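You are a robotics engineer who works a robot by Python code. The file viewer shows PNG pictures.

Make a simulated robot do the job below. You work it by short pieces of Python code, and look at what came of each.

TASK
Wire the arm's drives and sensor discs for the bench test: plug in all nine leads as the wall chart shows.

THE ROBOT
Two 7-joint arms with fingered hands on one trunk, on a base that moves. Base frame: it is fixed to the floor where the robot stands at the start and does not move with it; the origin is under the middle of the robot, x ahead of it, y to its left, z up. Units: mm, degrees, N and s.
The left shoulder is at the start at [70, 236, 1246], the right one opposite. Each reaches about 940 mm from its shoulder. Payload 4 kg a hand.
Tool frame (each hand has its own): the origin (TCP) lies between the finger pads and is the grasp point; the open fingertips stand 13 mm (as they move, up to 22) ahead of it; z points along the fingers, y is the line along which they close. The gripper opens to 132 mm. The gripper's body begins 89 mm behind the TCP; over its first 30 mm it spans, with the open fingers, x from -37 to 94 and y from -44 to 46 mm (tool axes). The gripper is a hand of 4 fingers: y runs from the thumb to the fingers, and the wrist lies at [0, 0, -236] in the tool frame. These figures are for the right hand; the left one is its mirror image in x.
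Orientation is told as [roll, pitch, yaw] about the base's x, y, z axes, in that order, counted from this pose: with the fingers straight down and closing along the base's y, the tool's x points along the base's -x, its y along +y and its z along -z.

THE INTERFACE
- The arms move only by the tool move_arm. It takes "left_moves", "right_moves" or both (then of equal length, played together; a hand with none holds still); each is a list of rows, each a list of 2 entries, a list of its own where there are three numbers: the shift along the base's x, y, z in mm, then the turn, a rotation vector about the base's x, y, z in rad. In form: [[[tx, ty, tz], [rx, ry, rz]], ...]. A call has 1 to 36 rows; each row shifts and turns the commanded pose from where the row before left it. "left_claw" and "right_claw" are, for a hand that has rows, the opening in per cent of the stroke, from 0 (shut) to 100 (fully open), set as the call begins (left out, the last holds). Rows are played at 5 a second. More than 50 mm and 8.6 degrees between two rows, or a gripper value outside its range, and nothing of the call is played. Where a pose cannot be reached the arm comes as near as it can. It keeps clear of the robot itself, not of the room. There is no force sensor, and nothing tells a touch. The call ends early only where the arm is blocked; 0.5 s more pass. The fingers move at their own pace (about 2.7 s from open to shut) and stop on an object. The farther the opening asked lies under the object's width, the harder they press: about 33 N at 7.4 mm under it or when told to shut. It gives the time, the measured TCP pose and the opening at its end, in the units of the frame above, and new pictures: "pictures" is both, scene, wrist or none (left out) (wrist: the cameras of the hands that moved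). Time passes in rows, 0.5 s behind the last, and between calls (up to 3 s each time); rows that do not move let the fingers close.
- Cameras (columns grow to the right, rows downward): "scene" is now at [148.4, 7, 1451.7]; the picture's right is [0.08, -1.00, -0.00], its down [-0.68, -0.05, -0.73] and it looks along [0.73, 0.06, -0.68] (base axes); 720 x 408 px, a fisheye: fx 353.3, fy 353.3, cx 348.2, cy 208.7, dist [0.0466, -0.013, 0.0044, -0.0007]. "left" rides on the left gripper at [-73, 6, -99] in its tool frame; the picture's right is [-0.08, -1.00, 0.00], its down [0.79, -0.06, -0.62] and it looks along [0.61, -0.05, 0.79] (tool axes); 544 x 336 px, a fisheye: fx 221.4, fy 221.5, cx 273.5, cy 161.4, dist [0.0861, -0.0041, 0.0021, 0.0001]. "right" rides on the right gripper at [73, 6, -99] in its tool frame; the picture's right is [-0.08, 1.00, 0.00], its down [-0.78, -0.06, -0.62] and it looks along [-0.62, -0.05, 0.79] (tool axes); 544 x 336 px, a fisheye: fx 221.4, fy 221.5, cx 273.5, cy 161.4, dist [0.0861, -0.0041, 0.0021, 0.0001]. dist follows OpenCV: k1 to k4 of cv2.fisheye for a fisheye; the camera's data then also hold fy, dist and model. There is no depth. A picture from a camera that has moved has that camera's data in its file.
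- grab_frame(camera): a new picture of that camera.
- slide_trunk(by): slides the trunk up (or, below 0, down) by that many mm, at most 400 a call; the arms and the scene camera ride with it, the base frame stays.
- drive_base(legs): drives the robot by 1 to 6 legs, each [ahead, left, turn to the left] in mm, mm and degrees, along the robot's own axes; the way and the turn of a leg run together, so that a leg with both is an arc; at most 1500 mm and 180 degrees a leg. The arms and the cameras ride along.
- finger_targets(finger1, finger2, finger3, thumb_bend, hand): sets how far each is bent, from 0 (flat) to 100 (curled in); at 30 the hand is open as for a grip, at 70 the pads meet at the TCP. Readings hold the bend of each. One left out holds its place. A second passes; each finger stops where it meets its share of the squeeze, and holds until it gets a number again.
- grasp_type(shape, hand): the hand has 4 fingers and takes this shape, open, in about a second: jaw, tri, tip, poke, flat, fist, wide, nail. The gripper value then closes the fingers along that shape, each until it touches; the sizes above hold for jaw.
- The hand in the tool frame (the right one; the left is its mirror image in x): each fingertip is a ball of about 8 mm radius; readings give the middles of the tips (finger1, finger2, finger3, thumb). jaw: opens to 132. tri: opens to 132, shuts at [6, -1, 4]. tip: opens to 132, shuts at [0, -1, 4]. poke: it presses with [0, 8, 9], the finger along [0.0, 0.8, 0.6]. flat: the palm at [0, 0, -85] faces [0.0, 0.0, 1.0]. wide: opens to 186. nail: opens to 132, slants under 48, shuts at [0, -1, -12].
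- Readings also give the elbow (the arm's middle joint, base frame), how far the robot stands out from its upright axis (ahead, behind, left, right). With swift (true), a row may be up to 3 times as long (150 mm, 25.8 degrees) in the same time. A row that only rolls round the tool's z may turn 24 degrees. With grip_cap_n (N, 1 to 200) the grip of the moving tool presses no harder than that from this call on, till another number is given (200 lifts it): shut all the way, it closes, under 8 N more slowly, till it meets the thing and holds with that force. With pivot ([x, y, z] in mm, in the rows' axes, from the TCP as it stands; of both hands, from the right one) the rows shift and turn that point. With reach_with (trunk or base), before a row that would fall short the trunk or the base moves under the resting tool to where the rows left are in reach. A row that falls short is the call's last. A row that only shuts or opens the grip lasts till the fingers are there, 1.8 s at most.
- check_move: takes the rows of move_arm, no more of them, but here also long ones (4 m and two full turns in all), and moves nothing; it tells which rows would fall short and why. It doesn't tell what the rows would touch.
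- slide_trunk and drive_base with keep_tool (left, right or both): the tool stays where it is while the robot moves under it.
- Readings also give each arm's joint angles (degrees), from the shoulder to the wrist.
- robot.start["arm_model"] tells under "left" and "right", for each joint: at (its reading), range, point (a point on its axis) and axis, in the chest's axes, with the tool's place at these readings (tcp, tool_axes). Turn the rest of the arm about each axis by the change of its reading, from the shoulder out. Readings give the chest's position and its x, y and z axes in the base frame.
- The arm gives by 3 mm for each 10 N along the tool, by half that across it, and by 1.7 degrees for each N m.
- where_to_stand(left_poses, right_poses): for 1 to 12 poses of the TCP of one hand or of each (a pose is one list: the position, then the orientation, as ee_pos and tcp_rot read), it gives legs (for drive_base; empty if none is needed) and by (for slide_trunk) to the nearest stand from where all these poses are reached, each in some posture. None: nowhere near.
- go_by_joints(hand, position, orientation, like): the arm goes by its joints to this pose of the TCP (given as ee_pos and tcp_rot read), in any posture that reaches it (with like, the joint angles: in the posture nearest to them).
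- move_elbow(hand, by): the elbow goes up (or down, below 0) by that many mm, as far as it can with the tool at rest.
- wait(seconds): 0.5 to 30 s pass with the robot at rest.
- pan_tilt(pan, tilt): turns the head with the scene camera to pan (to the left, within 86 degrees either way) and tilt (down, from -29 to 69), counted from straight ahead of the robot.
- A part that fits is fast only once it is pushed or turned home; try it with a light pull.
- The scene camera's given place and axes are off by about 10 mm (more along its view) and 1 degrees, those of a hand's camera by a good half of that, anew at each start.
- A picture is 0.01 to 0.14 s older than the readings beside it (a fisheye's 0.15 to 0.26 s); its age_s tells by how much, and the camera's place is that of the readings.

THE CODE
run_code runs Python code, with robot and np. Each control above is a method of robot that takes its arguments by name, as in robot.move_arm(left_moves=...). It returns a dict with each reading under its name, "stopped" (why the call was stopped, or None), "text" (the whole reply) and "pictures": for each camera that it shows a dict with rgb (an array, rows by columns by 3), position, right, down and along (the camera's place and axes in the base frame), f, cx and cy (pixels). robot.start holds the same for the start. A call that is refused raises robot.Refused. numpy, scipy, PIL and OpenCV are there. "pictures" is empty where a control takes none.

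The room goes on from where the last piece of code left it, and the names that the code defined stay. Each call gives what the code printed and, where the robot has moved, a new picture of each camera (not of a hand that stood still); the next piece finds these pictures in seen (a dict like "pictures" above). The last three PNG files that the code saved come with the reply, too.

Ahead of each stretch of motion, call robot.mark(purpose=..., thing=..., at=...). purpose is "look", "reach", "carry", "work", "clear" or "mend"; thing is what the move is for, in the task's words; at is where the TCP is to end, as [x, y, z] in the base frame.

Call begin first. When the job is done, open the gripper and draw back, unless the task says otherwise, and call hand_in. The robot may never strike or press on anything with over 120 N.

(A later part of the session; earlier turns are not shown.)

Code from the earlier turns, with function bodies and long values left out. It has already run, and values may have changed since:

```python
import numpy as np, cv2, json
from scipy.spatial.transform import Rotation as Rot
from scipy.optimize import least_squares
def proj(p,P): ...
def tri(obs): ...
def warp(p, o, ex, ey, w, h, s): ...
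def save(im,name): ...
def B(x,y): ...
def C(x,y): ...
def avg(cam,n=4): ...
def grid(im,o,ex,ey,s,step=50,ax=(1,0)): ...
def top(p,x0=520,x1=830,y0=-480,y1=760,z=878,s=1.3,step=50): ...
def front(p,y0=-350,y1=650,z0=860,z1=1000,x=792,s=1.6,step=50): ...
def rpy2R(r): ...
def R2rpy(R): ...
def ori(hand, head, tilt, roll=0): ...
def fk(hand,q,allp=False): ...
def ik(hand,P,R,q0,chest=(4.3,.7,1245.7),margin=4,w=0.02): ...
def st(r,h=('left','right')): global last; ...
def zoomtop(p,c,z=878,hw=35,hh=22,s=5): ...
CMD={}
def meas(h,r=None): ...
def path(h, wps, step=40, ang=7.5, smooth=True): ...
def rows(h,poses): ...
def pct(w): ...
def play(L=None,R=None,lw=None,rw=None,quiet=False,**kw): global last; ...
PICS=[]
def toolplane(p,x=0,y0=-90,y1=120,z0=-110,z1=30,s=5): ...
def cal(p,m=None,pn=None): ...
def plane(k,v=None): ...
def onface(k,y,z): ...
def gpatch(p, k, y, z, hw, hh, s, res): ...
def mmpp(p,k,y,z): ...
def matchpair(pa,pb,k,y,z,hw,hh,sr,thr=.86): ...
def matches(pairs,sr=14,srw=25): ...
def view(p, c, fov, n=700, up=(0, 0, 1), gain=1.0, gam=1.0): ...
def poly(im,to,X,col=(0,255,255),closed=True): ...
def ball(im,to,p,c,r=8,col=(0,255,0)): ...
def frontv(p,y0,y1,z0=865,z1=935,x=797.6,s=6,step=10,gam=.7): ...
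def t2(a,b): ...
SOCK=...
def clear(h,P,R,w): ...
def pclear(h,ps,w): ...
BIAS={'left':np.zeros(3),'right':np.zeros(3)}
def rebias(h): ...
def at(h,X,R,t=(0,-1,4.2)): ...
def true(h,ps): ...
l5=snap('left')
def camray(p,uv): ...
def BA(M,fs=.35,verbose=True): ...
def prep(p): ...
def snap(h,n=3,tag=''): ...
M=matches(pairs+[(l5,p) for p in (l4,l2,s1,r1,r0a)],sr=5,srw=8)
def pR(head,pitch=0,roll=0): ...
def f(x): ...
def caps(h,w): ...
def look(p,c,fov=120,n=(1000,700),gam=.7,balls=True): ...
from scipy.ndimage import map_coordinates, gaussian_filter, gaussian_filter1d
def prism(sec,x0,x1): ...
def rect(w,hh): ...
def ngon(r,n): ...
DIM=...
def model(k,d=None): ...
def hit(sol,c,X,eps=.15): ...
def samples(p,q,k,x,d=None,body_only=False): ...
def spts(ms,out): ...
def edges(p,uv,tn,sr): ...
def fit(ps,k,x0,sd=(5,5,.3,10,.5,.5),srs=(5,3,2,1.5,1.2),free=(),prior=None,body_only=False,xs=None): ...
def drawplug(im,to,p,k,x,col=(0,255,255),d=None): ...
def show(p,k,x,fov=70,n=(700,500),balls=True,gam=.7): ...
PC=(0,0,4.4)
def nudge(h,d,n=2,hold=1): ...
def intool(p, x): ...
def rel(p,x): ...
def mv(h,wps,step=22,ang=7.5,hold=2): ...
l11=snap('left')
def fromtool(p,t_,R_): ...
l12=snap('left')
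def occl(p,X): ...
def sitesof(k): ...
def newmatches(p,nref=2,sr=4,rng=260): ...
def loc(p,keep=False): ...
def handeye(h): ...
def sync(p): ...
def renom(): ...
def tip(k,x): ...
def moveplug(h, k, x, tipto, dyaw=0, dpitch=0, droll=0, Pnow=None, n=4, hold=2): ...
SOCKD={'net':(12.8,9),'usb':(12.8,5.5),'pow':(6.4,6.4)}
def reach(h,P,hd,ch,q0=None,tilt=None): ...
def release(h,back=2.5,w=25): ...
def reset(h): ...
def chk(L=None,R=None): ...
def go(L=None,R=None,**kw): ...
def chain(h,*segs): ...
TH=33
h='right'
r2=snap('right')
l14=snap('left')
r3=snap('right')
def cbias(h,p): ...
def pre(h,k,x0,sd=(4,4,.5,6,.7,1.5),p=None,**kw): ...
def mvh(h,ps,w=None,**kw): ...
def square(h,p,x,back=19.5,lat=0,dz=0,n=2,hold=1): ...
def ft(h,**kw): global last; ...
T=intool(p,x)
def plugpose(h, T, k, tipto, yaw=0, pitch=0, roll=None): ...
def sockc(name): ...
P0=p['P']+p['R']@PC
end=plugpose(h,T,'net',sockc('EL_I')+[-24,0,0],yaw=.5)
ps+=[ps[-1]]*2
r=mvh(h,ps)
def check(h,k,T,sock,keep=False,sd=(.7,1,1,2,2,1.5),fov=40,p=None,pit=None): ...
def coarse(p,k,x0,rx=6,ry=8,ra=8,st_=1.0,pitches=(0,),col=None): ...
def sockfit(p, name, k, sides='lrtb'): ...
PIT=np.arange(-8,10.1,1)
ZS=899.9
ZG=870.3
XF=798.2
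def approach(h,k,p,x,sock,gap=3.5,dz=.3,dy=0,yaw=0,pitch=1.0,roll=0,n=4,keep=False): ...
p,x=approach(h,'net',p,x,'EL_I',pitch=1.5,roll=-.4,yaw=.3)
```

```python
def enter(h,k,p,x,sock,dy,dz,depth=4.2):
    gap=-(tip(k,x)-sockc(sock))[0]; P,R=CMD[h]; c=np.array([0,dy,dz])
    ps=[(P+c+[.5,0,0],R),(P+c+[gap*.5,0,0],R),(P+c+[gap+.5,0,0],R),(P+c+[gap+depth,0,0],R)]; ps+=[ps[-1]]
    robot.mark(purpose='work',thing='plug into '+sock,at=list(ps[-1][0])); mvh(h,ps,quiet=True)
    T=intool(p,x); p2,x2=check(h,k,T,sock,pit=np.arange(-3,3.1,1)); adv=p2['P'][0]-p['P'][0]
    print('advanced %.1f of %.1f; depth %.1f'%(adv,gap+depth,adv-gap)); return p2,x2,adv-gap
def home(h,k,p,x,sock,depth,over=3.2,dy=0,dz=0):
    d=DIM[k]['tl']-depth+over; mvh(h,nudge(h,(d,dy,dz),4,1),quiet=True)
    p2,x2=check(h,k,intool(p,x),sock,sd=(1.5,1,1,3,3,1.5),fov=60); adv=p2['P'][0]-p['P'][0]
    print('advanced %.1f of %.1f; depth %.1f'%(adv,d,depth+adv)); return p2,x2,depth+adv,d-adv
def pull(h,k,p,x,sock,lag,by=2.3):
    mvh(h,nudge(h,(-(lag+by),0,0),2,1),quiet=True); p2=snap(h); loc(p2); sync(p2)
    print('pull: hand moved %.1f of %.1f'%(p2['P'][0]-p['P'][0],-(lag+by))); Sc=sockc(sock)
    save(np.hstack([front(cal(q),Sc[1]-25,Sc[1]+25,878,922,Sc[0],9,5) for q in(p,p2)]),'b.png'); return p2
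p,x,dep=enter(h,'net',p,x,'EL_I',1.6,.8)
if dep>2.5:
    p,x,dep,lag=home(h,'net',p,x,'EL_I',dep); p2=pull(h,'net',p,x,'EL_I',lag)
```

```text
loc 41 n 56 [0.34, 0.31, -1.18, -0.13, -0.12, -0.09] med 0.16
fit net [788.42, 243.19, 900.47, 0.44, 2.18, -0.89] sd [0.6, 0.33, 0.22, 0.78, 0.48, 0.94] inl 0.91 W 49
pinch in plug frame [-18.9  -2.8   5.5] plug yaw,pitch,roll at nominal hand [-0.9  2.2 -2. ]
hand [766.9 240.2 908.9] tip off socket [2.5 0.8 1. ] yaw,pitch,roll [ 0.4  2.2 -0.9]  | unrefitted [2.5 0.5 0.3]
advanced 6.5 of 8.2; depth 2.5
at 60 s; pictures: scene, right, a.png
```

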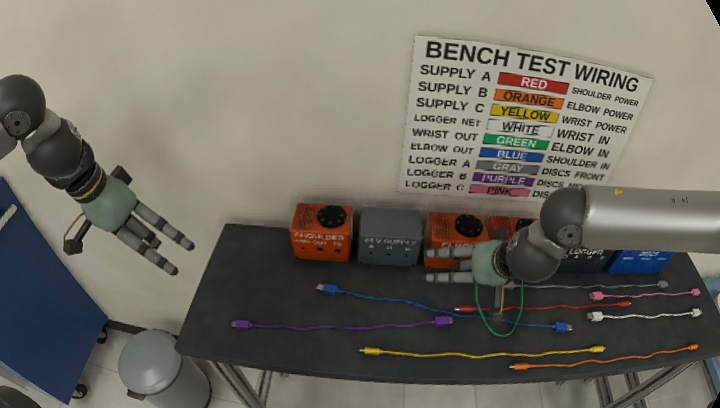

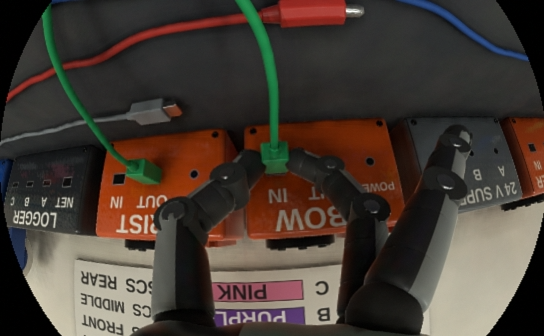

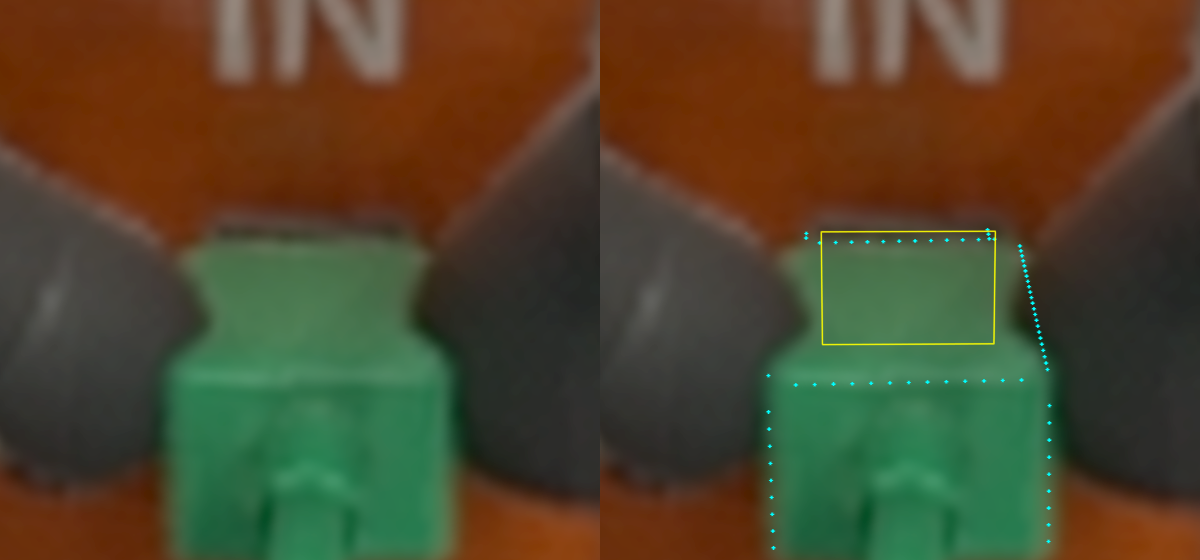

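```python
mvh(h,nudge(h,(3.5,-.3,-.3),2,1),quiet=True); pa=p
p,x=check(h,'net',intool(p,x),'EL_I'); adv=p['P'][0]-pa['P'][0]; print(adv); dep+=adv
if adv>2:
    p,x,dep,lag=home(h,'net',p,x,'EL_I',dep,over=2.3); lag+=1.7+3.5-adv; print(lag)
    p2=pull(h,'net',p,x,'EL_I',lag-.7)
```

```text
loc 42 n 56 [0.64, 0.22, -0.63, -0.08, -0.21, -0.1] med 0.16
fit net [792.03, 243.06, 900.92, 0.52, 1.91, -0.35] sd [0.6, 0.33, 0.23, 0.79, 0.46, 0.92] inl 0.88 W 48
pinch in plug frame [-18.9  -2.8   5.4] plug yaw,pitch,roll at nominal hand [-0.9  1.9 -1.5]
hand [770.6 239.9 909.4] tip off socket [6.1 0.7 1.4] yaw,pitch,roll [ 0.5  1.9 -0.3]  | unrefitted [6.2 0.5 1.5]
3.7034918396675494
loc 43 n 63 [1.18, -0.65, -0.26, -0.02, -0.21, -0.09] med 0.16
fit net [798.17, 243.28, 900.89, 0.56, 2.27, -0.38] sd [1.21, 0.75, 0.83, 1.77, 1.86, 1.14] inl 0.74 W 28
pinch in plug frame [-17.2  -2.9   5.6] plug yaw,pitch,roll at nominal hand [-0.9  2.3 -2. ]
hand [778.4 240.1 909.5] tip off socket [12.3  0.9  1.5] yaw,pitch,roll [ 0.6  2.3 -0.4]  | unrefitted [13.9  0.9  1.6]
advanced 7.8 of 8.3; depth 14.0
1.969338980831286
loc 44 n 60 [0.19, 0.56, -0.87, -0.08, -0.07, 0.02] med 0.15
pull: hand moved -0.5 of -3.6
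at 62 s; pictures: scene, right, a.png, b.png
```

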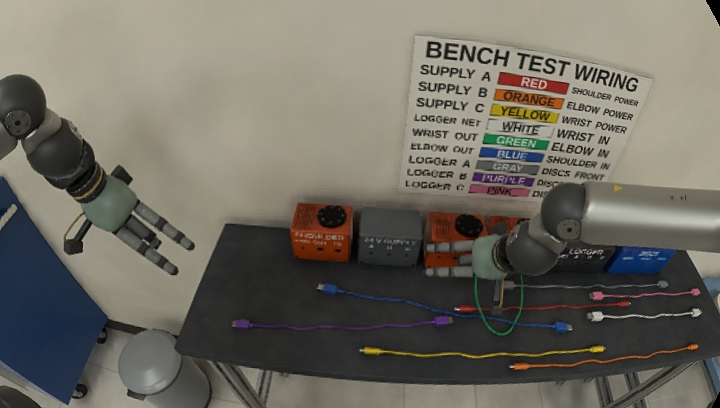

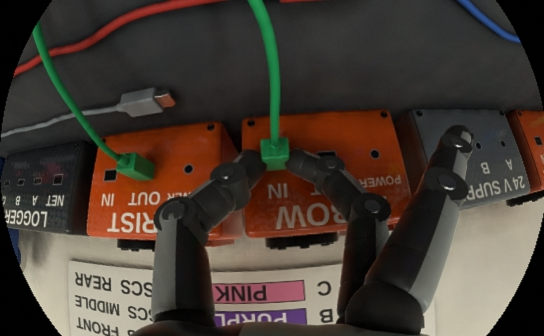

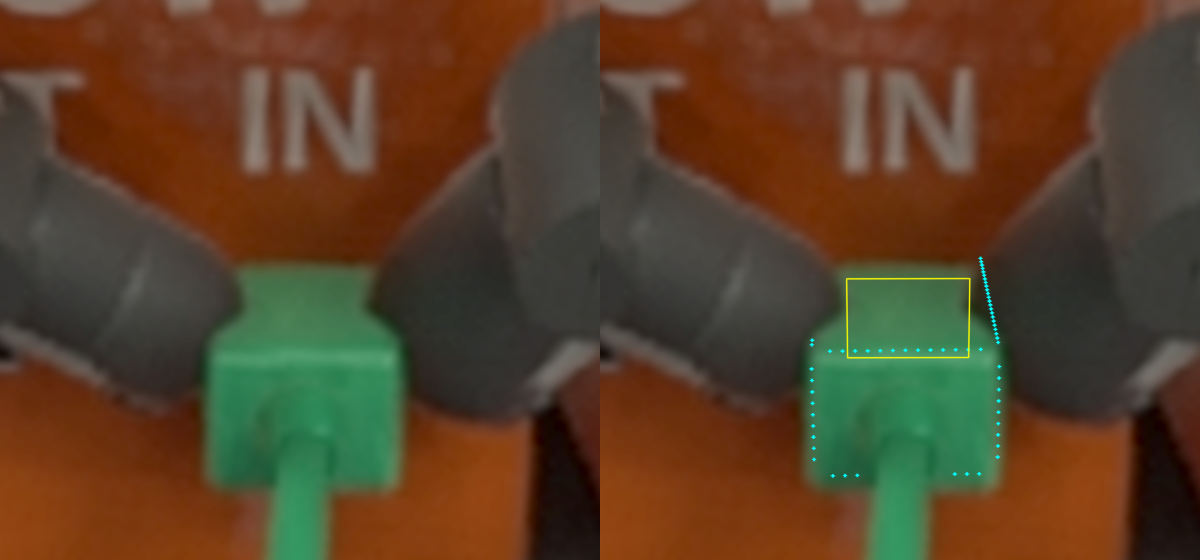

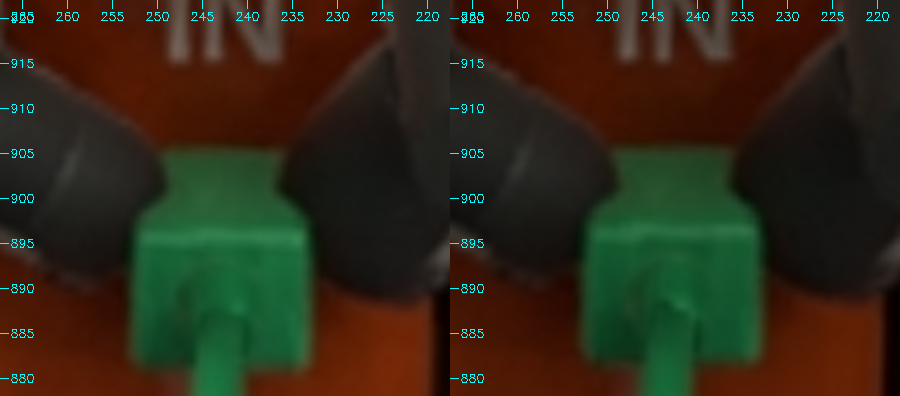

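```python
p3=pull(h,'net',p2,x,'EL_I',0,by=1.6)
if p3['P'][0]-p2['P'][0]>-1:
    r=release(h,back=2,w=25); print(r['right_fingertips'],r['right_shape'])
    xb=fit([l14,r3,r2],'net',[728,548,866.4,80,0,0],sd=(8,8,.3,10,.3,.3),srs=(4,3,2,1.5,1))
    save(np.hstack([show(q,'net',xb,fov=90,n=(450,450),balls=False) for q in(l14,r3,r2)]),'a.png')
    P,R=CMD[h]; ps=chain(h,([(P+[-12,0,24],R)],12),([(P+[-50,30,62],R)],25)); ps+=[ps[-1]]
    r=mvh(h,ps); r5=snap(h); loc(r5); sync(r5)
    save(np.hstack([look(r5,(785,y,900),70,(600,500),balls=False)[0] for y in(242,143)]),'c.png')
```

```text
loc 45 n 63 [0.02, 0.41, -0.85, -0.1, -0.09, 0.03] med 0.15
pull: hand moved -0.5 of -1.6
[[23.2, 102.3, -12.9], [0.3, 22.6, 4.9], [-23.0, 103.0, -13.4], [-0.6, -21.7, 4.1]] tip
fit net [725.06, 542.74, 866.55, 81.61, -0.07, -0.07] sd [0.25, 0.24, 0.23, 0.83, 0.29, 0.3] inl 0.82 W 153
t 66.0 stopped None base [201.8, 453.8, 0.2] chest [203.9, 455.3, 1243.4]
right [728.1, 271.2, 971.3] [2.1, -33.2, 0.5] w 25.4 q [113.8, 44.6, -118.6, 131.8, -63.9, -27.9, 81.4]
 err right [-0.  -2.7  0.4] [ 0.3 -0.  -0.1] None
loc 46 n 78 [-0.9, 0.18, 0.95, -0.03, -0.05, -0.05] med 0.1
at 66 s; pictures: scene, right, b.png, a.png, c.png
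```

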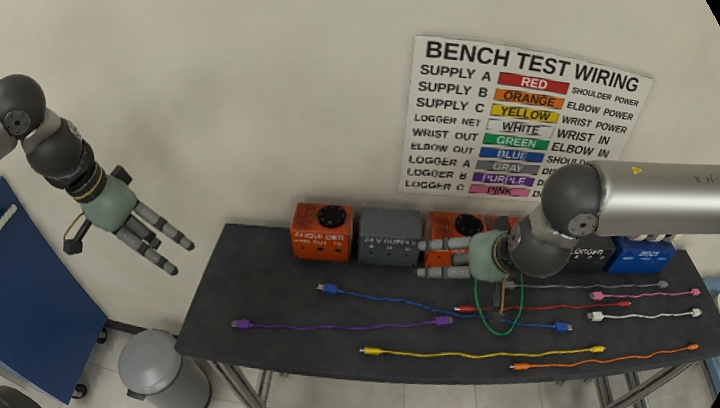

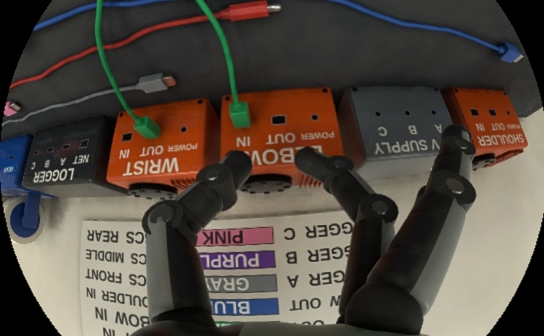

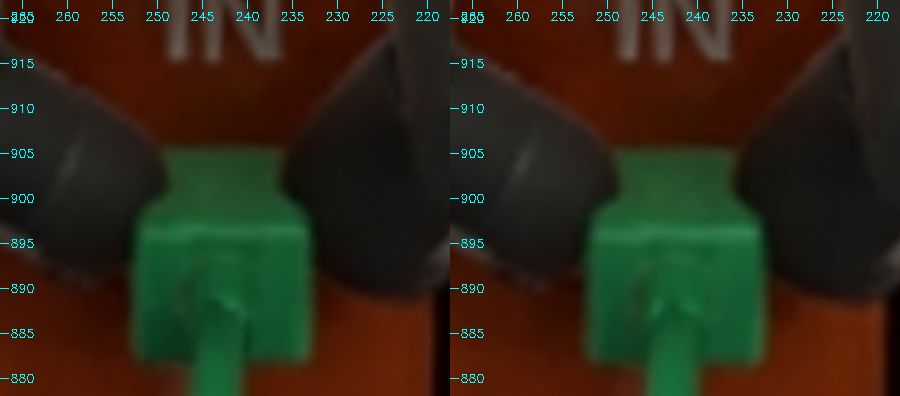

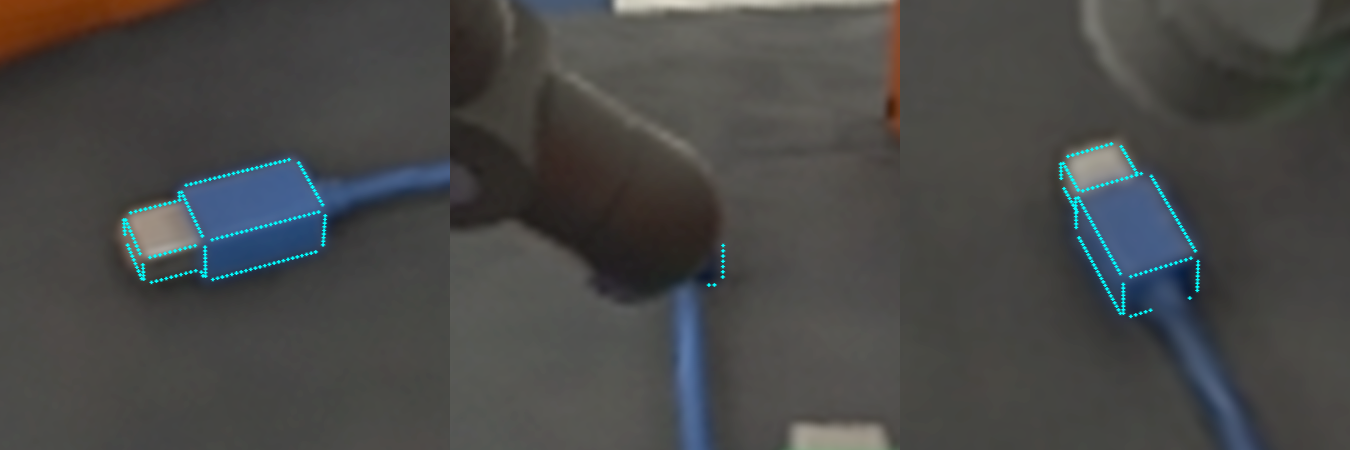

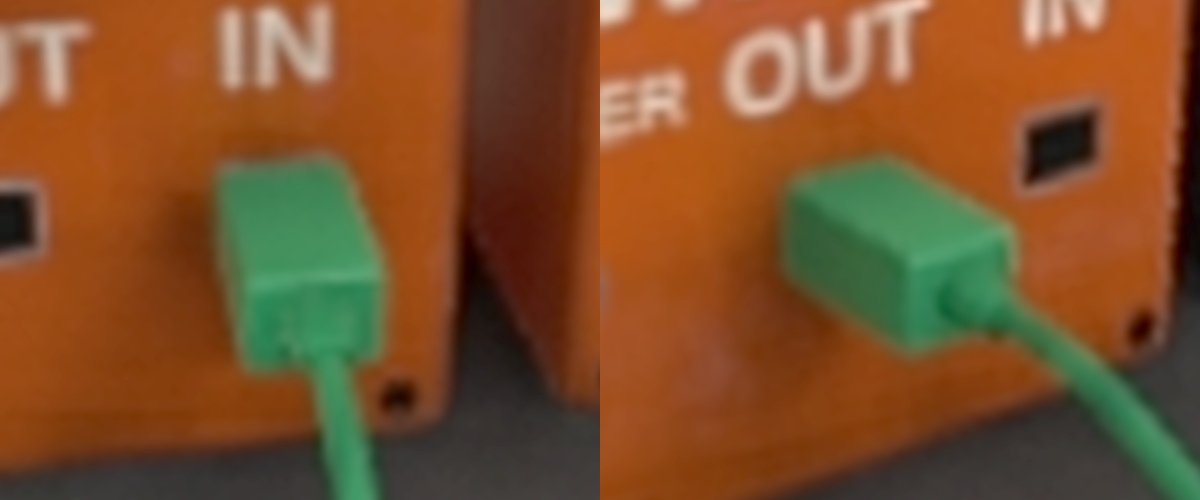

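```python
def seat(ps,k,name,body=True,show_=True):
    global XF
    sv=XF; XF=900; Sc=sockc(name)
    x=fit(ps,k,np.r_[Sc+[-.5,0,0],0,0,0],sd=(4,.4,.4,3,3,2),srs=(2,1.5,1.2,1),body_only=True)
    ims=[]
    for q in ps:
        im,to,bk=look(q,Sc+[-10,0,0],55,(450,400),balls=False); o=samples(q,cal(q),k,x,body_only=True); X,_=spts(model(k),o); b=im.copy()
        for a in to(X@pR(*x[3:6]).T+x[:3]): cv2.circle(b,tuple(np.round(a*16).astype(int)),16,(0,255,255),-1,cv2.LINE_AA,4)
        ims.append(b)
    XF=sv; print(name,'front of body off socket',x[:3]-Sc); return np.hstack(ims)
save(np.vstack([seat([r5,PICS[45]],'net','EL_I'),seat([r5,PICS[39]],'net','WR_O')]),'a.png')
```

```text
fit net [796.63, 242.51, 900.13, -0.93, 1.65, -0.16] sd [0.55, 0.21, 0.22, 0.56, 0.44, 0.83] inl 0.80 W 110
EL_I front of body off socket [-1.5  0.   0.2]
fit net [797.97, 143.19, 900.08, -0.19, 1.47, 1.08] sd [0.48, 0.27, 0.19, 0.71, 0.58, 0.87] inl 0.84 W 140
WR_O front of body off socket [-0.4 -0.1  0.2]
at 66 s; pictures: a.png
```

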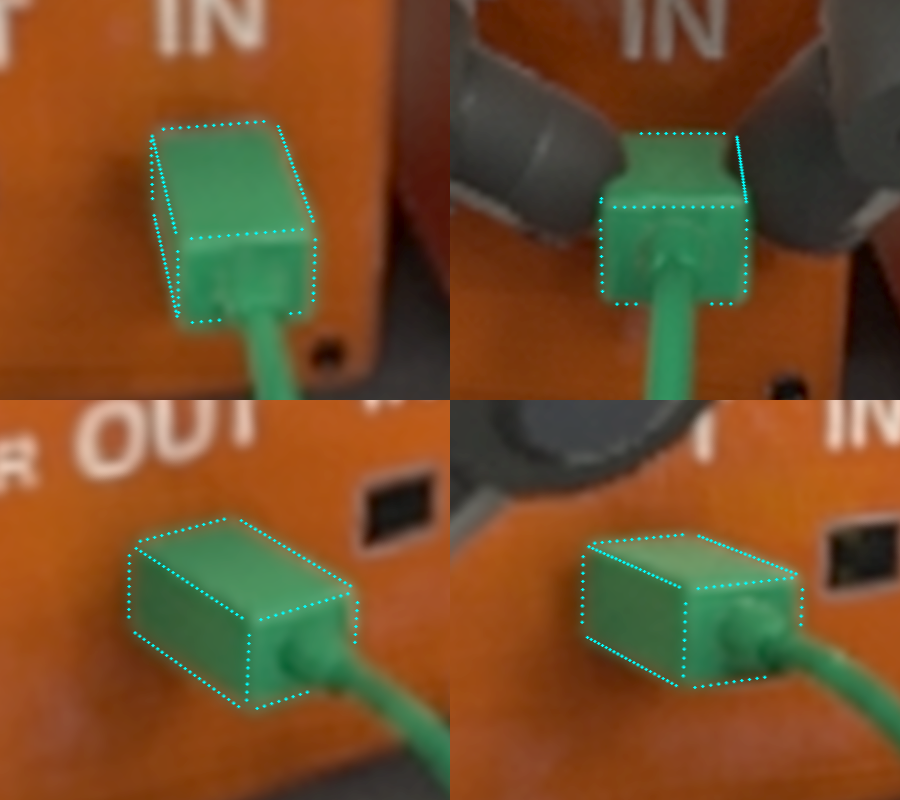

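```python
cbias(h,r5)
def hover(h,x,up=26,back=19.5,via=(),step=26,w=None,extra=0):
    G=x[:3]+pR(x[3])@[-back,0,0]; G[2]=ZG; Rg=ori(h,x[3],TH)
    ps=chain(h,(list(via)+[at(h,G+pR(x[3])@[-8,0,up+22],Rg,PC)],step),([at(h,G+pR(x[3])@[-2,0,up],Rg,PC)],12)); ps+=[ps[-1]]*(2+extra)
    pclear(h,true(h,ps),26); robot.mark(purpose='reach',thing=THING,at=list(G)); return mvh(h,ps,w)
THING='blue lead, left plug'
r=hover(h,xb); p,x=pre(h,'net',xb)
```

```text
bias [ 1.6 -3.9 -0.9]
clear (box,table) {'thumb': (20.4, 26.4), 'finger': (62.1, 27.5), 'rear': (102.9, 29.0), 'front': (71.6, 54.1), 'cam': (69.7, 67.3), 'palm': (49.9, 114.2)}
t 69.1 stopped None base [201.8, 453.8, 0.2] chest [205.5, 455.2, 1242.4]
right [718.4, 519.0, 900.8] [0.1, -32.8, 81.5] w 25.4 q [99.2, 23.1, -117.1, 103.2, -32.3, 4.2, -0.7]
 err right [-1.5 -4.  -0.1] [-0.2  0.1 -0.1] None
loc 47 n 15 [0.03, 1.36, -0.3, 0.06, -0.11, -0.06] med 0.35
fit net [724.08, 541.79, 867.05, 82.22, -0.25, -0.79] sd [0.25, 0.83, 0.39, 0.5, 0.36, 1.01] inl 0.77 W 76
pinch in plug frame [-20.7   0.5  30. ] plug yaw,pitch,roll at nominal hand [ 0.8 -0.  -0.9]
hand [720.  519.2 900.8] pinch [720.4 521.5 897.1]
at 69 s; pictures: scene, right, a.png
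```

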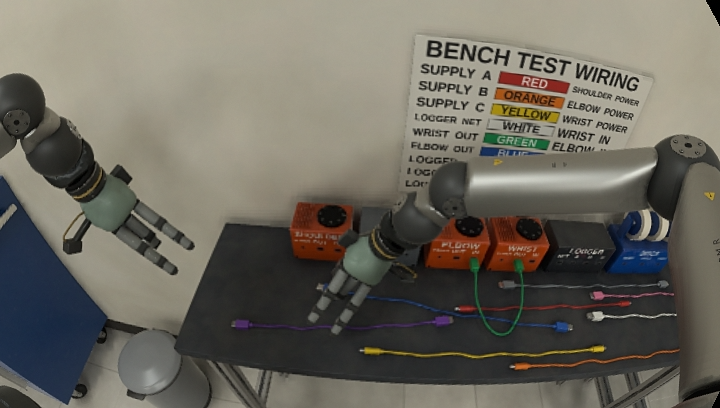

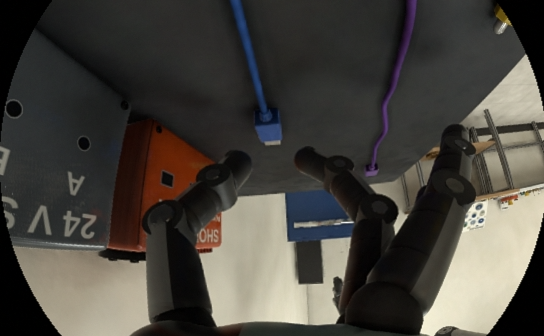

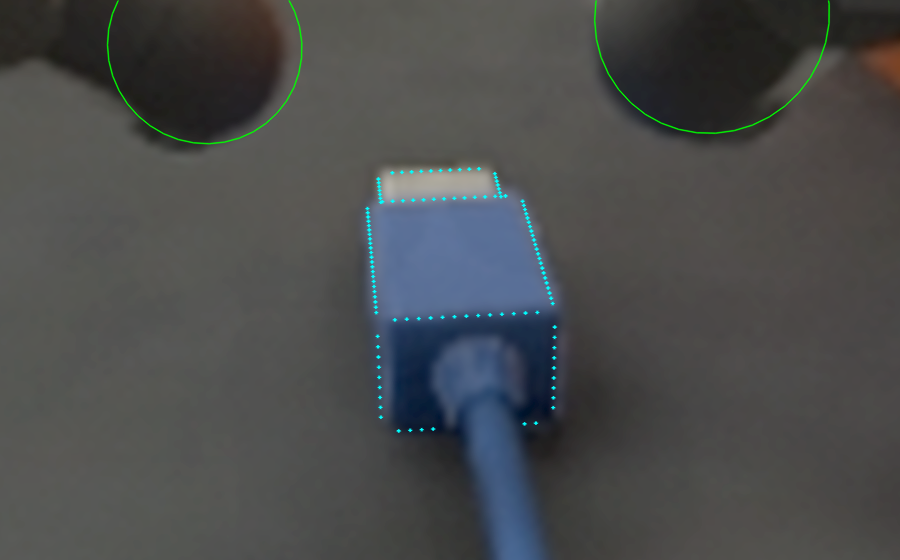

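```python
def grab(h,k,p,x,back=19.5,lat=0,dz=3.3,n=4,tg=76):
    global ZG
    ZG_=ZG; ZG=x[2]+dz; ps=square(h,p,x,back,lat,n=n,hold=1); ZG=ZG_
    mvh(h,ps,quiet=True); ft(h,finger1=0,finger3=0,finger2=tg,thumb_bend=tg)
    return pre(h,k,x,rx=3,ry=3,ra=4)
p,x=grab(h,'net',p,x)
```

```text
square [  1.1   0.9 -26.8] [ 0.2 -0.1  0.8]
[[24.3, 103.9, -13.7], [0.3, 13.6, 3.1], [-23.8, 103.8, -13.7], [0.1, -15.2, 3.9]] [0.0, 67.0, 0.0, 67.0]
loc 48 n 11 [0.62, 1.0, -0.38, -0.12, 0.04, -0.03] med 0.4
fit net [723.91, 543.15, 866.83, 85.39, -0.55, -0.74] sd [0.43, 1.45, 0.42, 0.89, 0.35, 1.11] inl 0.78 W 47
pinch in plug frame [-20.1  -1.2   5.1] plug yaw,pitch,roll at nominal hand [ 3.4 -0.9 -0.4]
hand [723.1 520.6 875.8] pinch [723.5 523.  872.1]
at 71 s; pictures: scene, right, a.png
```

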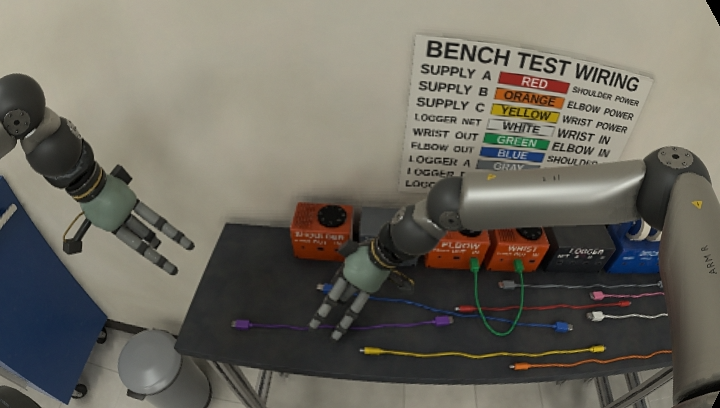

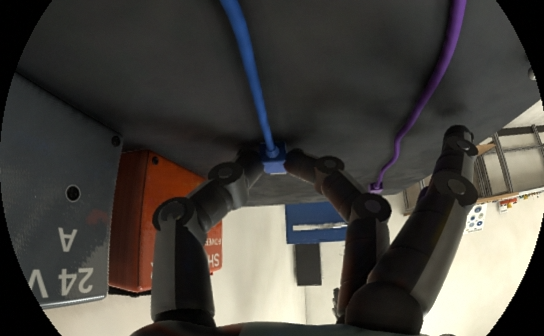

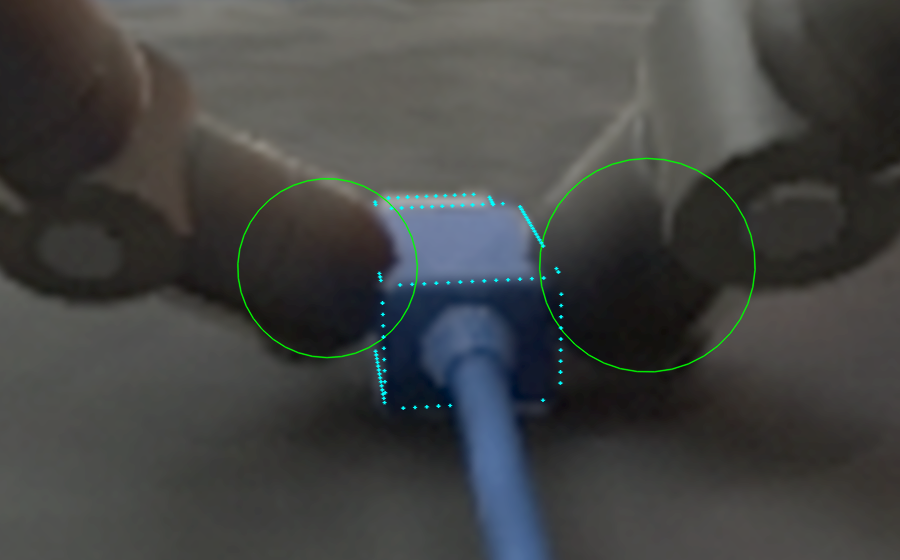

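```python
def carry(h,k,p,x,sock,via,gap=24,step=16,bias=None,yaw=0,lift=18,keep=True,pre_=(-9,0,3)):
    T=intool(p,x); P0=p['P']+p['R']@PC
    end=plugpose(h,T,k,sockc(sock)+[-gap,0,0],yaw=yaw,roll=Rot.from_matrix(ori(h,0,TH)@T[1]).as_euler('ZYX',degrees=True)[2]*.5)
    ps=chain(h,([at(h,P0+[-1,0,lift],CMD[h][1],PC)],9),([at(h,X,ori(h,hd,TH),PC) for X,hd in via],step),([(end[0]+pre_,end[1]),end],9)); ps+=[ps[-1]]*2
    pclear(h,true(h,ps),12); print(len(ps),'rows'); robot.mark(purpose='carry',thing=THING+' to '+sock,at=list(end[0]))
    if len(ps)>36:
        if not chk(**{'L' if h=='left' else 'R':ps[:36]}): raise RuntimeError
        mvh(h,ps[:len(ps)//2],quiet=True); ps=ps[len(ps)//2:]
    mvh(h,ps)
    return check(h,k,T,sock,keep=keep,sd=(.7,1.5,2,3,6,2),pit=PIT)
BIAS[h]=np.array([1.,-3.8,-.3])
p,x=carry(h,'net',p,x,'SH_I',[((715,522,910),55),((718,521,910),8)],yaw=1.5); sockfit(p,'SH_I','net')
```

```text
clear (box,table) {'thumb': (23.1, 6.9), 'finger': (48.5, 8.0), 'rear': (74.3, 9.3), 'front': (36.3, 34.5), 'cam': (67.5, 47.3), 'palm': (40.2, 94.5)}
18 rows
t 75.0 stopped None base [201.8, 453.8, 0.2] chest [204.3, 456.0, 1244.6]
right [739.4, 521.4, 908.4] [0.3, -34.0, -2.0] w 107.3 q [103.2, -6.0, -115.2, 100.7, -72.0, -24.5, 109.2]
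 err right [ 1.8 -2.9 -0.5] [-0.  -0.1  0. ] None
loc 49 n 27 [-0.15, 0.35, -0.22, -0.05, -0.07, -0.03] med 0.17
fit net [760.54, 521.59, 899.61, -0.38, 1.99, 0.15] sd [0.62, 0.26, 0.21, 0.66, 0.45, 1.17] inl 0.84 W 48
pinch in plug frame [-20.   -1.5   5.9] plug yaw,pitch,roll at nominal hand [1.6 1.  0. ]
hand [737.9 520.2 908.4] tip off socket [-24.6  -1.    0.1] yaw,pitch,roll [-0.4  2.   0.2]  | unrefitted [-24.7  -0.3  -0.1]
SH_I edges l 6.15 r -5.95 t 4.25 b -2.85 -> y 522.60 z 900.60
at 75 s; pictures: scene, right, a.png
```

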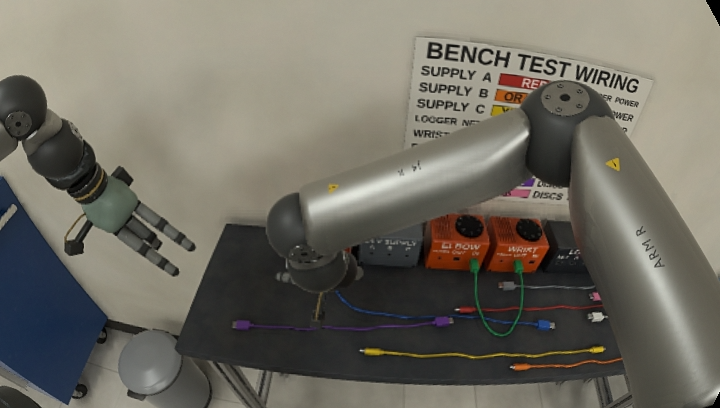

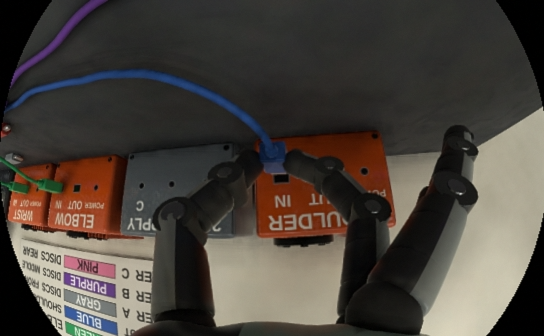

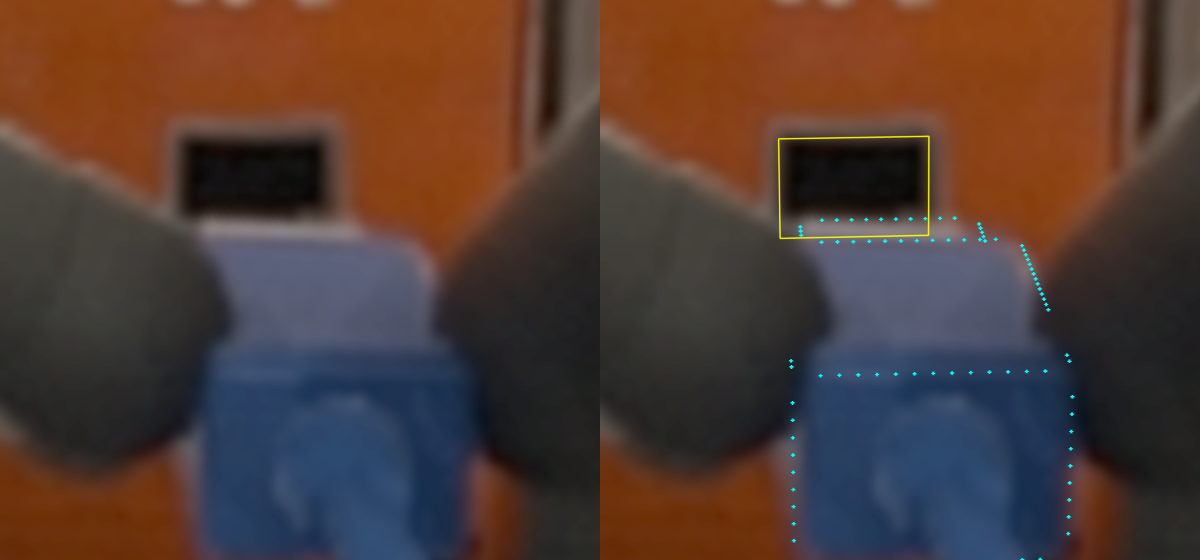

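```python
DIM['net']['tw']=11.7; SOCK['SH_I']=522.6
import inspect
def fit(ps,k,x0,sd=(5,5,.3,10,.5,.5),srs=(5,3,2,1.5,1.2),free=(),prior=None,body_only=False,xs=None,tw=2.):
    x0=np.array(x0[:6],float); x=np.r_[x0 if xs is None else xs,[DIM[k][n] for n in free]]; qs=[cal(p) for p in ps]
    dd=lambda x:{**DIM[k],**dict(zip(free,x[6:]))}
    for sr in srs:
        dat=[]
        for p,q in zip(ps,qs):
            o=samples(p,q,k,x,dd(x),body_only)
            if not o: continue
            X,T=spts(model(k,dd(x)),o); R=pR(*x[3:6]); uv=proj(q,X@R.T+x[:3]); tn=proj(q,(X+.3*T)@R.T+x[:3])-uv; ln=np.linalg.norm(tn,axis=1); tn/=ln[:,None]
            e,nr,w=edges(p,uv,tn,sr); w=w*np.sqrt(np.clip(ln/.3/2,0,1))*np.array([(1 if a[3] else .7)*(tw if a[0] else 1) for a in o]); dat.append((q,o,e,nr,w))
        def f(x,raw=False):
            R=pR(*x[3:6]); ms=model(k,dd(x)); r_=[((proj(q,spts(ms,o)[0]@R.T+x[:3])-e)*nr).sum(1) for q,o,e,nr,w in dat]; r_=np.concatenate(r_); w=np.concatenate([a[4] for a in dat])
            if raw: return r_,w
            c=sr/3; r_=r_*np.sqrt(np.log1p((r_/c)**2+1e-12)/((r_/c)**2+1e-12))
            return np.r_[r_*w/.5,(x[:6]-x0)/np.array(sd),[(x[6+i]-DIM[k][n])/2 for i,n in enumerate(free)],prior(x) if prior else []]
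        s=least_squares(f,x); x=s.x
    r_,w=f(x,True); sdv=np.sqrt(np.diag(np.linalg.inv(s.jac.T@s.jac)))
    print('fit',k,np.round(x,1).tolist(),'sd',np.round(sdv,1).tolist(),'inl %.2f'%(w[np.abs(r_)<.5].sum()/w.sum()))
    return x
x=fit([p],'net',x+[0,.7,0,2,0,0],sd=(.7,1.5,2,3,6,2),srs=(1.5,1.2,1)); print(tip('net',x)-sockc('SH_I'))
p,x=approach(h,'net',p,x,'SH_I',pitch=x[4],roll=x[5],yaw=min(x[3],1.2),keep=True); sockfit(p,'SH_I','net','lrt')
```

```text
fit net [760.7, 521.9, 899.6, 0.7, 2.0, 0.7] sd [0.6, 0.2, 0.2, 0.5, 0.4, 1.0] inl 0.82
[-24.5  -0.5   0.1]
clear (box,table) {'thumb': (12.2, 35.1), 'finger': (12.5, 36.3), 'rear': (38.7, 37.8), 'front': (2.0, 63.4), 'cam': (131.7, 74.0), 'palm': (61.9, 122.1)}
t 76.3 stopped None base [201.8, 453.8, 0.2] chest [204.4, 456.1, 1244.6]
right [759.3, 520.5, 909.1] [0.3, -34.0, -2.0] w 107.3 q [102.7, -5.2, -115.6, 97.2, -70.0, -24.0, 104.9]
 err right [ 0.7 -4.3 -0.1] [-0.  -0.1  0. ] None
loc 50 n 37 [0.65, 0.87, -0.04, -0.1, -0.11, -0.14] med 0.17
fit net [782.0, 521.5, 899.7, -0.5, 1.5, 0.9] sd [0.6, 0.2, 0.2, 0.5, 0.4, 0.9] inl 0.75
pinch in plug frame [-20.1  -1.4   6. ] plug yaw,pitch,roll at nominal hand [1.5 0.5 0.8]
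hand [759.2 520.2 908.8] tip off socket [-3.2 -1.2  0.2] yaw,pitch,roll [-0.5  1.5  0.9]  | unrefitted [-3.2 -0.6  0.5]
SH_I edges l 7.95 r -5.75 t 4.65 b -5.15 -> y 523.70 z 899.65
at 76 s; pictures: scene, right, a.png
```

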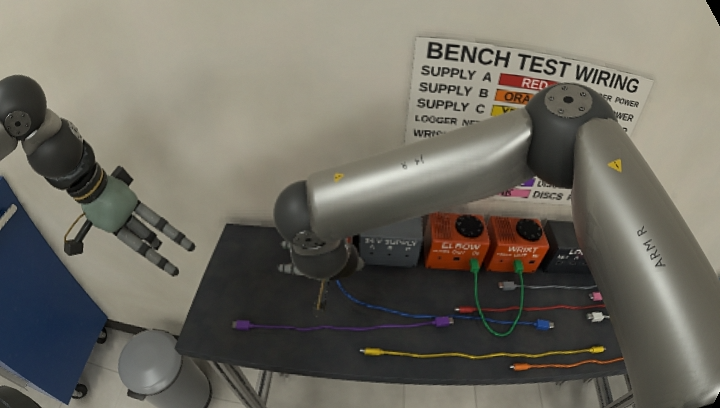

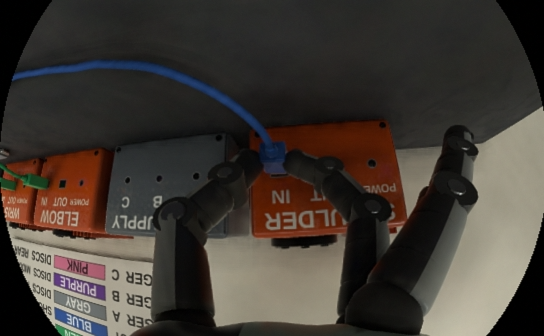

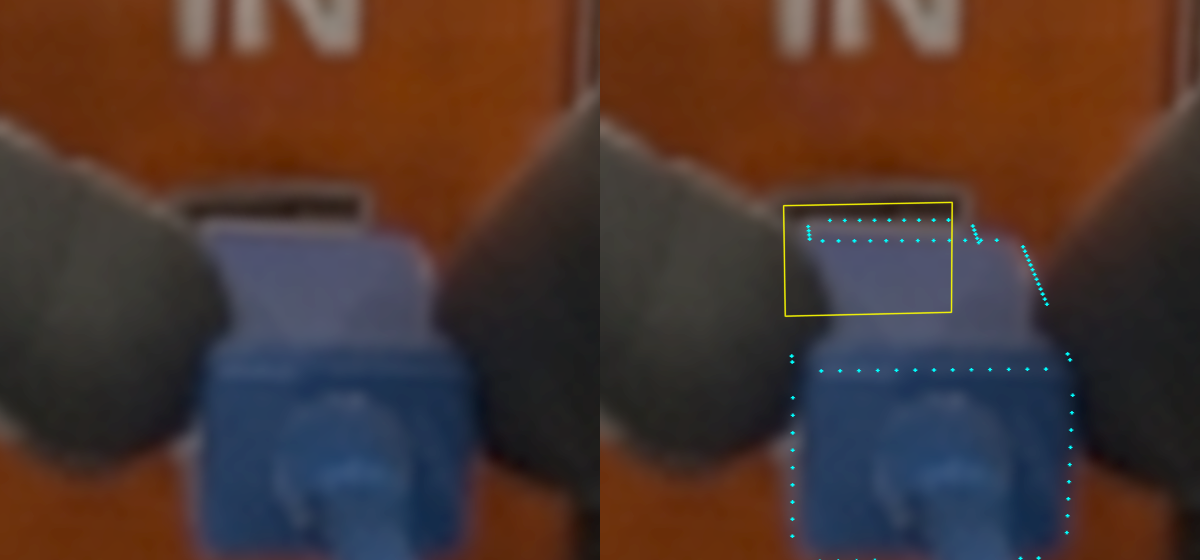

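```python
def finish(h,k,p,x,sock,dy,dz,over=2.5):
    gap=-(tip(k,x)-sockc(sock))[0]; x00=p['P'][0]; c00=CMD[h][0][0]
    p,x,dep=enter(h,k,p,x,sock,dy,dz,depth=5)
    if dep<2.3: print('NOT IN?'); return p,x,False
    lag=(CMD[h][0][0]-c00)-(p['P'][0]-x00)
    p,x,dep,l2_=home(h,k,p,x,sock,dep,over=over)
    lag+=l2_; print('lag',lag)
    if dep<DIM[k]['tl']-1.2: print('NOT HOME?'); return p,x,False
    p2=pull(h,k,p,x,sock,min(lag,4.5),by=2.0)
    return p2,x,abs(p2['P'][0]-p['P'][0])<1.5
p,x,ok=finish(h,'net',p,x,'SH_I',.3,.3); print(ok)
```

```text
loc 51 n 43 [-0.63, 0.43, -0.37, -0.05, -0.09, -0.09] med 0.12
fit net [788.1, 522.1, 900.4, -0.4, 0.8, 1.0] sd [0.6, 0.3, 0.2, 0.8, 0.6, 1.1] inl 0.87
pinch in plug frame [-20.1  -1.2   6.1] plug yaw,pitch,roll at nominal hand [ 1.5 -0.2  0.9]
hand [765.4 520.9 909.9] tip off socket [ 2.9 -0.6  0.7] yaw,pitch,roll [-0.4  0.8  1. ]  | unrefitted [ 3.  -0.4  1.2]
advanced 6.2 of 8.2; depth 3.0
loc 52 n 43 [-0.46, 0.04, -1.31, -0.03, -0.12, -0.1] med 0.13
fit net [796.1, 522.4, 900.3, 0.3, 1.6, 0.8] sd [1.2, 0.4, 0.4, 1.1, 0.8, 1.1] inl 0.78
pinch in plug frame [-19.1  -0.3   6.4] plug yaw,pitch,roll at nominal hand [2.1 0.9 0.8]
hand [774.3 522.  909.8] tip off socket [10.9 -0.2  0.7] yaw,pitch,roll [0.3 1.6 0.8]  | unrefitted [11.8  0.4  0.4]
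advanced 8.9 of 11.7; depth 11.9
lag 4.770388452790858
loc 53 n 41 [-0.33, 1.05, 0.99, -0.0, -0.06, -0.12] med 0.12
pull: hand moved -1.1 of -6.5
True
at 80 s; pictures: scene, right, a.png, b.png
```

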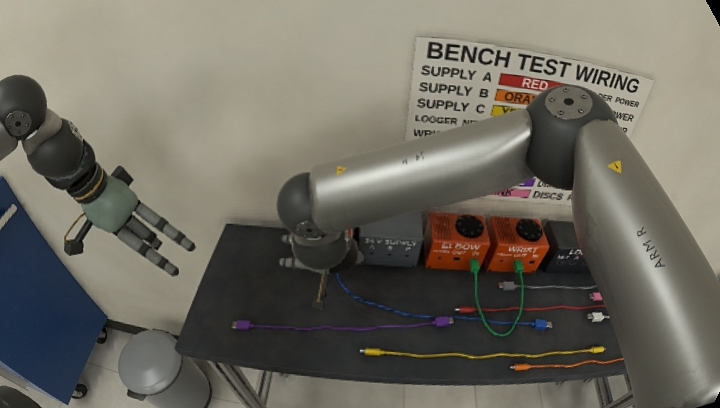

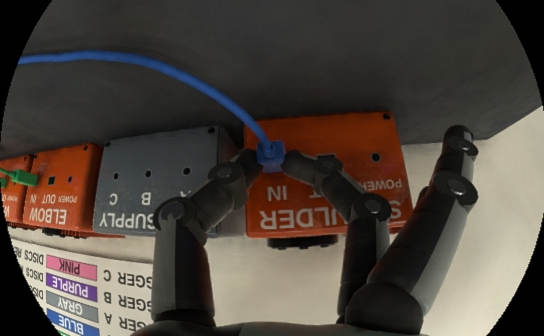

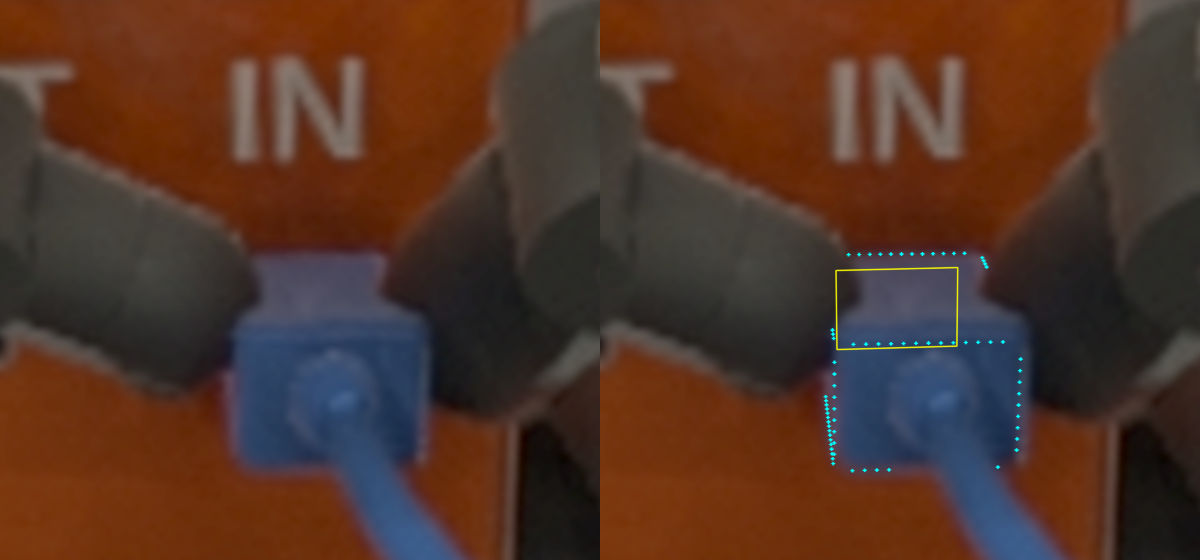

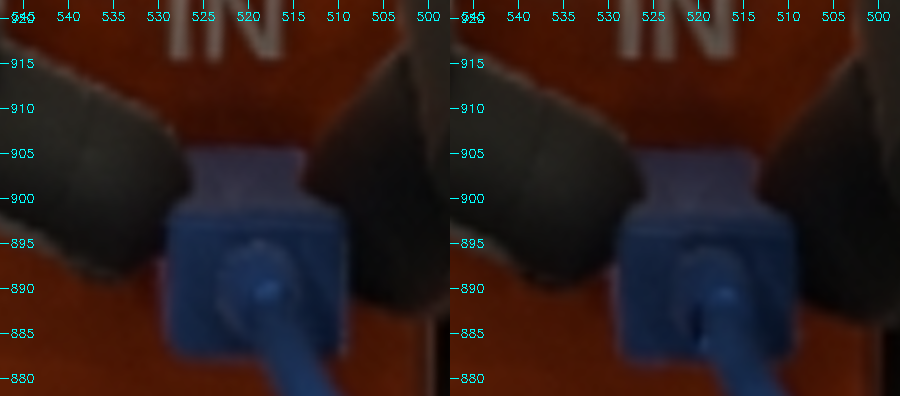

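```python
DIM['pow']=dict(L=25.5,W=12.6,H=11,tl=9,tw=5.5,th=5.5)
pp=[PICS[39],PICS[40],r5]
xr=None
for roll in(0,15,30,45):
    x_=fit(pp,'pow',[699,274,866,90,0,roll],sd=(6,6,1,10,1,20),srs=(4,3,2,1.5,1),free=('L','W','tl','tw'))
    if roll==0: xr=x_
save(np.hstack([show(q,'pow',xr,fov=60,n=(450,350),balls=False) for q in pp]),'c.png')
r=release(h,back=1.5,w=25); print(r['right_fingertips'],r['right_shape'])
P,R=CMD[h]; ps=chain(h,([(P+[-12,0,24],R)],12),([(P+[-45,-45,62],pR(12)@R)],25)); ps+=[ps[-1]]
r=mvh(h,ps); r6=snap(h); loc(r6,True); sync(r6)
save(np.hstack([seat([r6],'net','SH_I'),seat([r6,PICS[53]],'net','EL_I')]),'a.png')
```

```text
fit pow [698.1, 276.0, 866.3, 89.0, -0.6, 14.4, 26.0, 11.4, 8.4, 3.4] sd [0.1, 0.1, 0.2, 0.5, 0.6, 0.8, 0.1, 0.1, 0.1, 0.1] inl 0.69
fit pow [698.0, 275.9, 866.4, 89.2, -0.8, 30.4, 25.9, 11.4, 8.4, 3.4] sd [0.1, 0.1, 0.2, 0.5, 0.6, 0.8, 0.1, 0.1, 0.1, 0.1] inl 0.72
fit pow [698.0, 275.9, 866.4, 89.2, -0.8, 30.4, 25.9, 11.4, 8.4, 3.4] sd [0.1, 0.1, 0.2, 0.5, 0.6, 0.8, 0.1, 0.1, 0.1, 0.1] inl 0.72
fit pow [698.6, 276.1, 865.9, 91.3, 0.4, 41.1, 25.8, 12.8, 8.4, 3.5] sd [0.1, 0.1, 0.2, 0.6, 0.7, 1.5, 0.1, 0.1, 0.1, 0.1] inl 0.73
[[24.3, 103.9, -13.7], [0.2, 18.6, 2.6], [-23.8, 103.8, -13.7], [0.6, -20.7, 4.3]] tip
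t 82.9 stopped None base [201.8, 453.8, 0.2] chest [204.0, 456.6, 1245.0]
right [728.6, 477.9, 972.9] [0.3, -33.9, 10.1] w 25.1 q [110.7, 9.0, -111.4, 116.7, -68.2, -23.5, 96.3]
 err right [ 0.1 -2.2  1.4] [-0.   0.   0.1] None
loc 54 n 54 [0.54, 1.01, -0.86, -0.05, -0.09, -0.12] med 0.12
fit net [795.2, 522.5, 899.9, 1.1, 1.7, -0.2] sd [0.8, 0.3, 0.4, 0.9, 1.0, 1.2] inl 0.94
SH_I front of body off socket [-2.2 -0.1  0. ]
fit net [794.7, 242.5, 900.3, -1.7, 0.4, -1.9] sd [0.3, 0.3, 0.2, 1.2, 0.7, 0.9] inl 0.82
EL_I front of body off socket [-3.4 -0.   0.4]
at 83 s; pictures: scene, right, c.png, a.png
```

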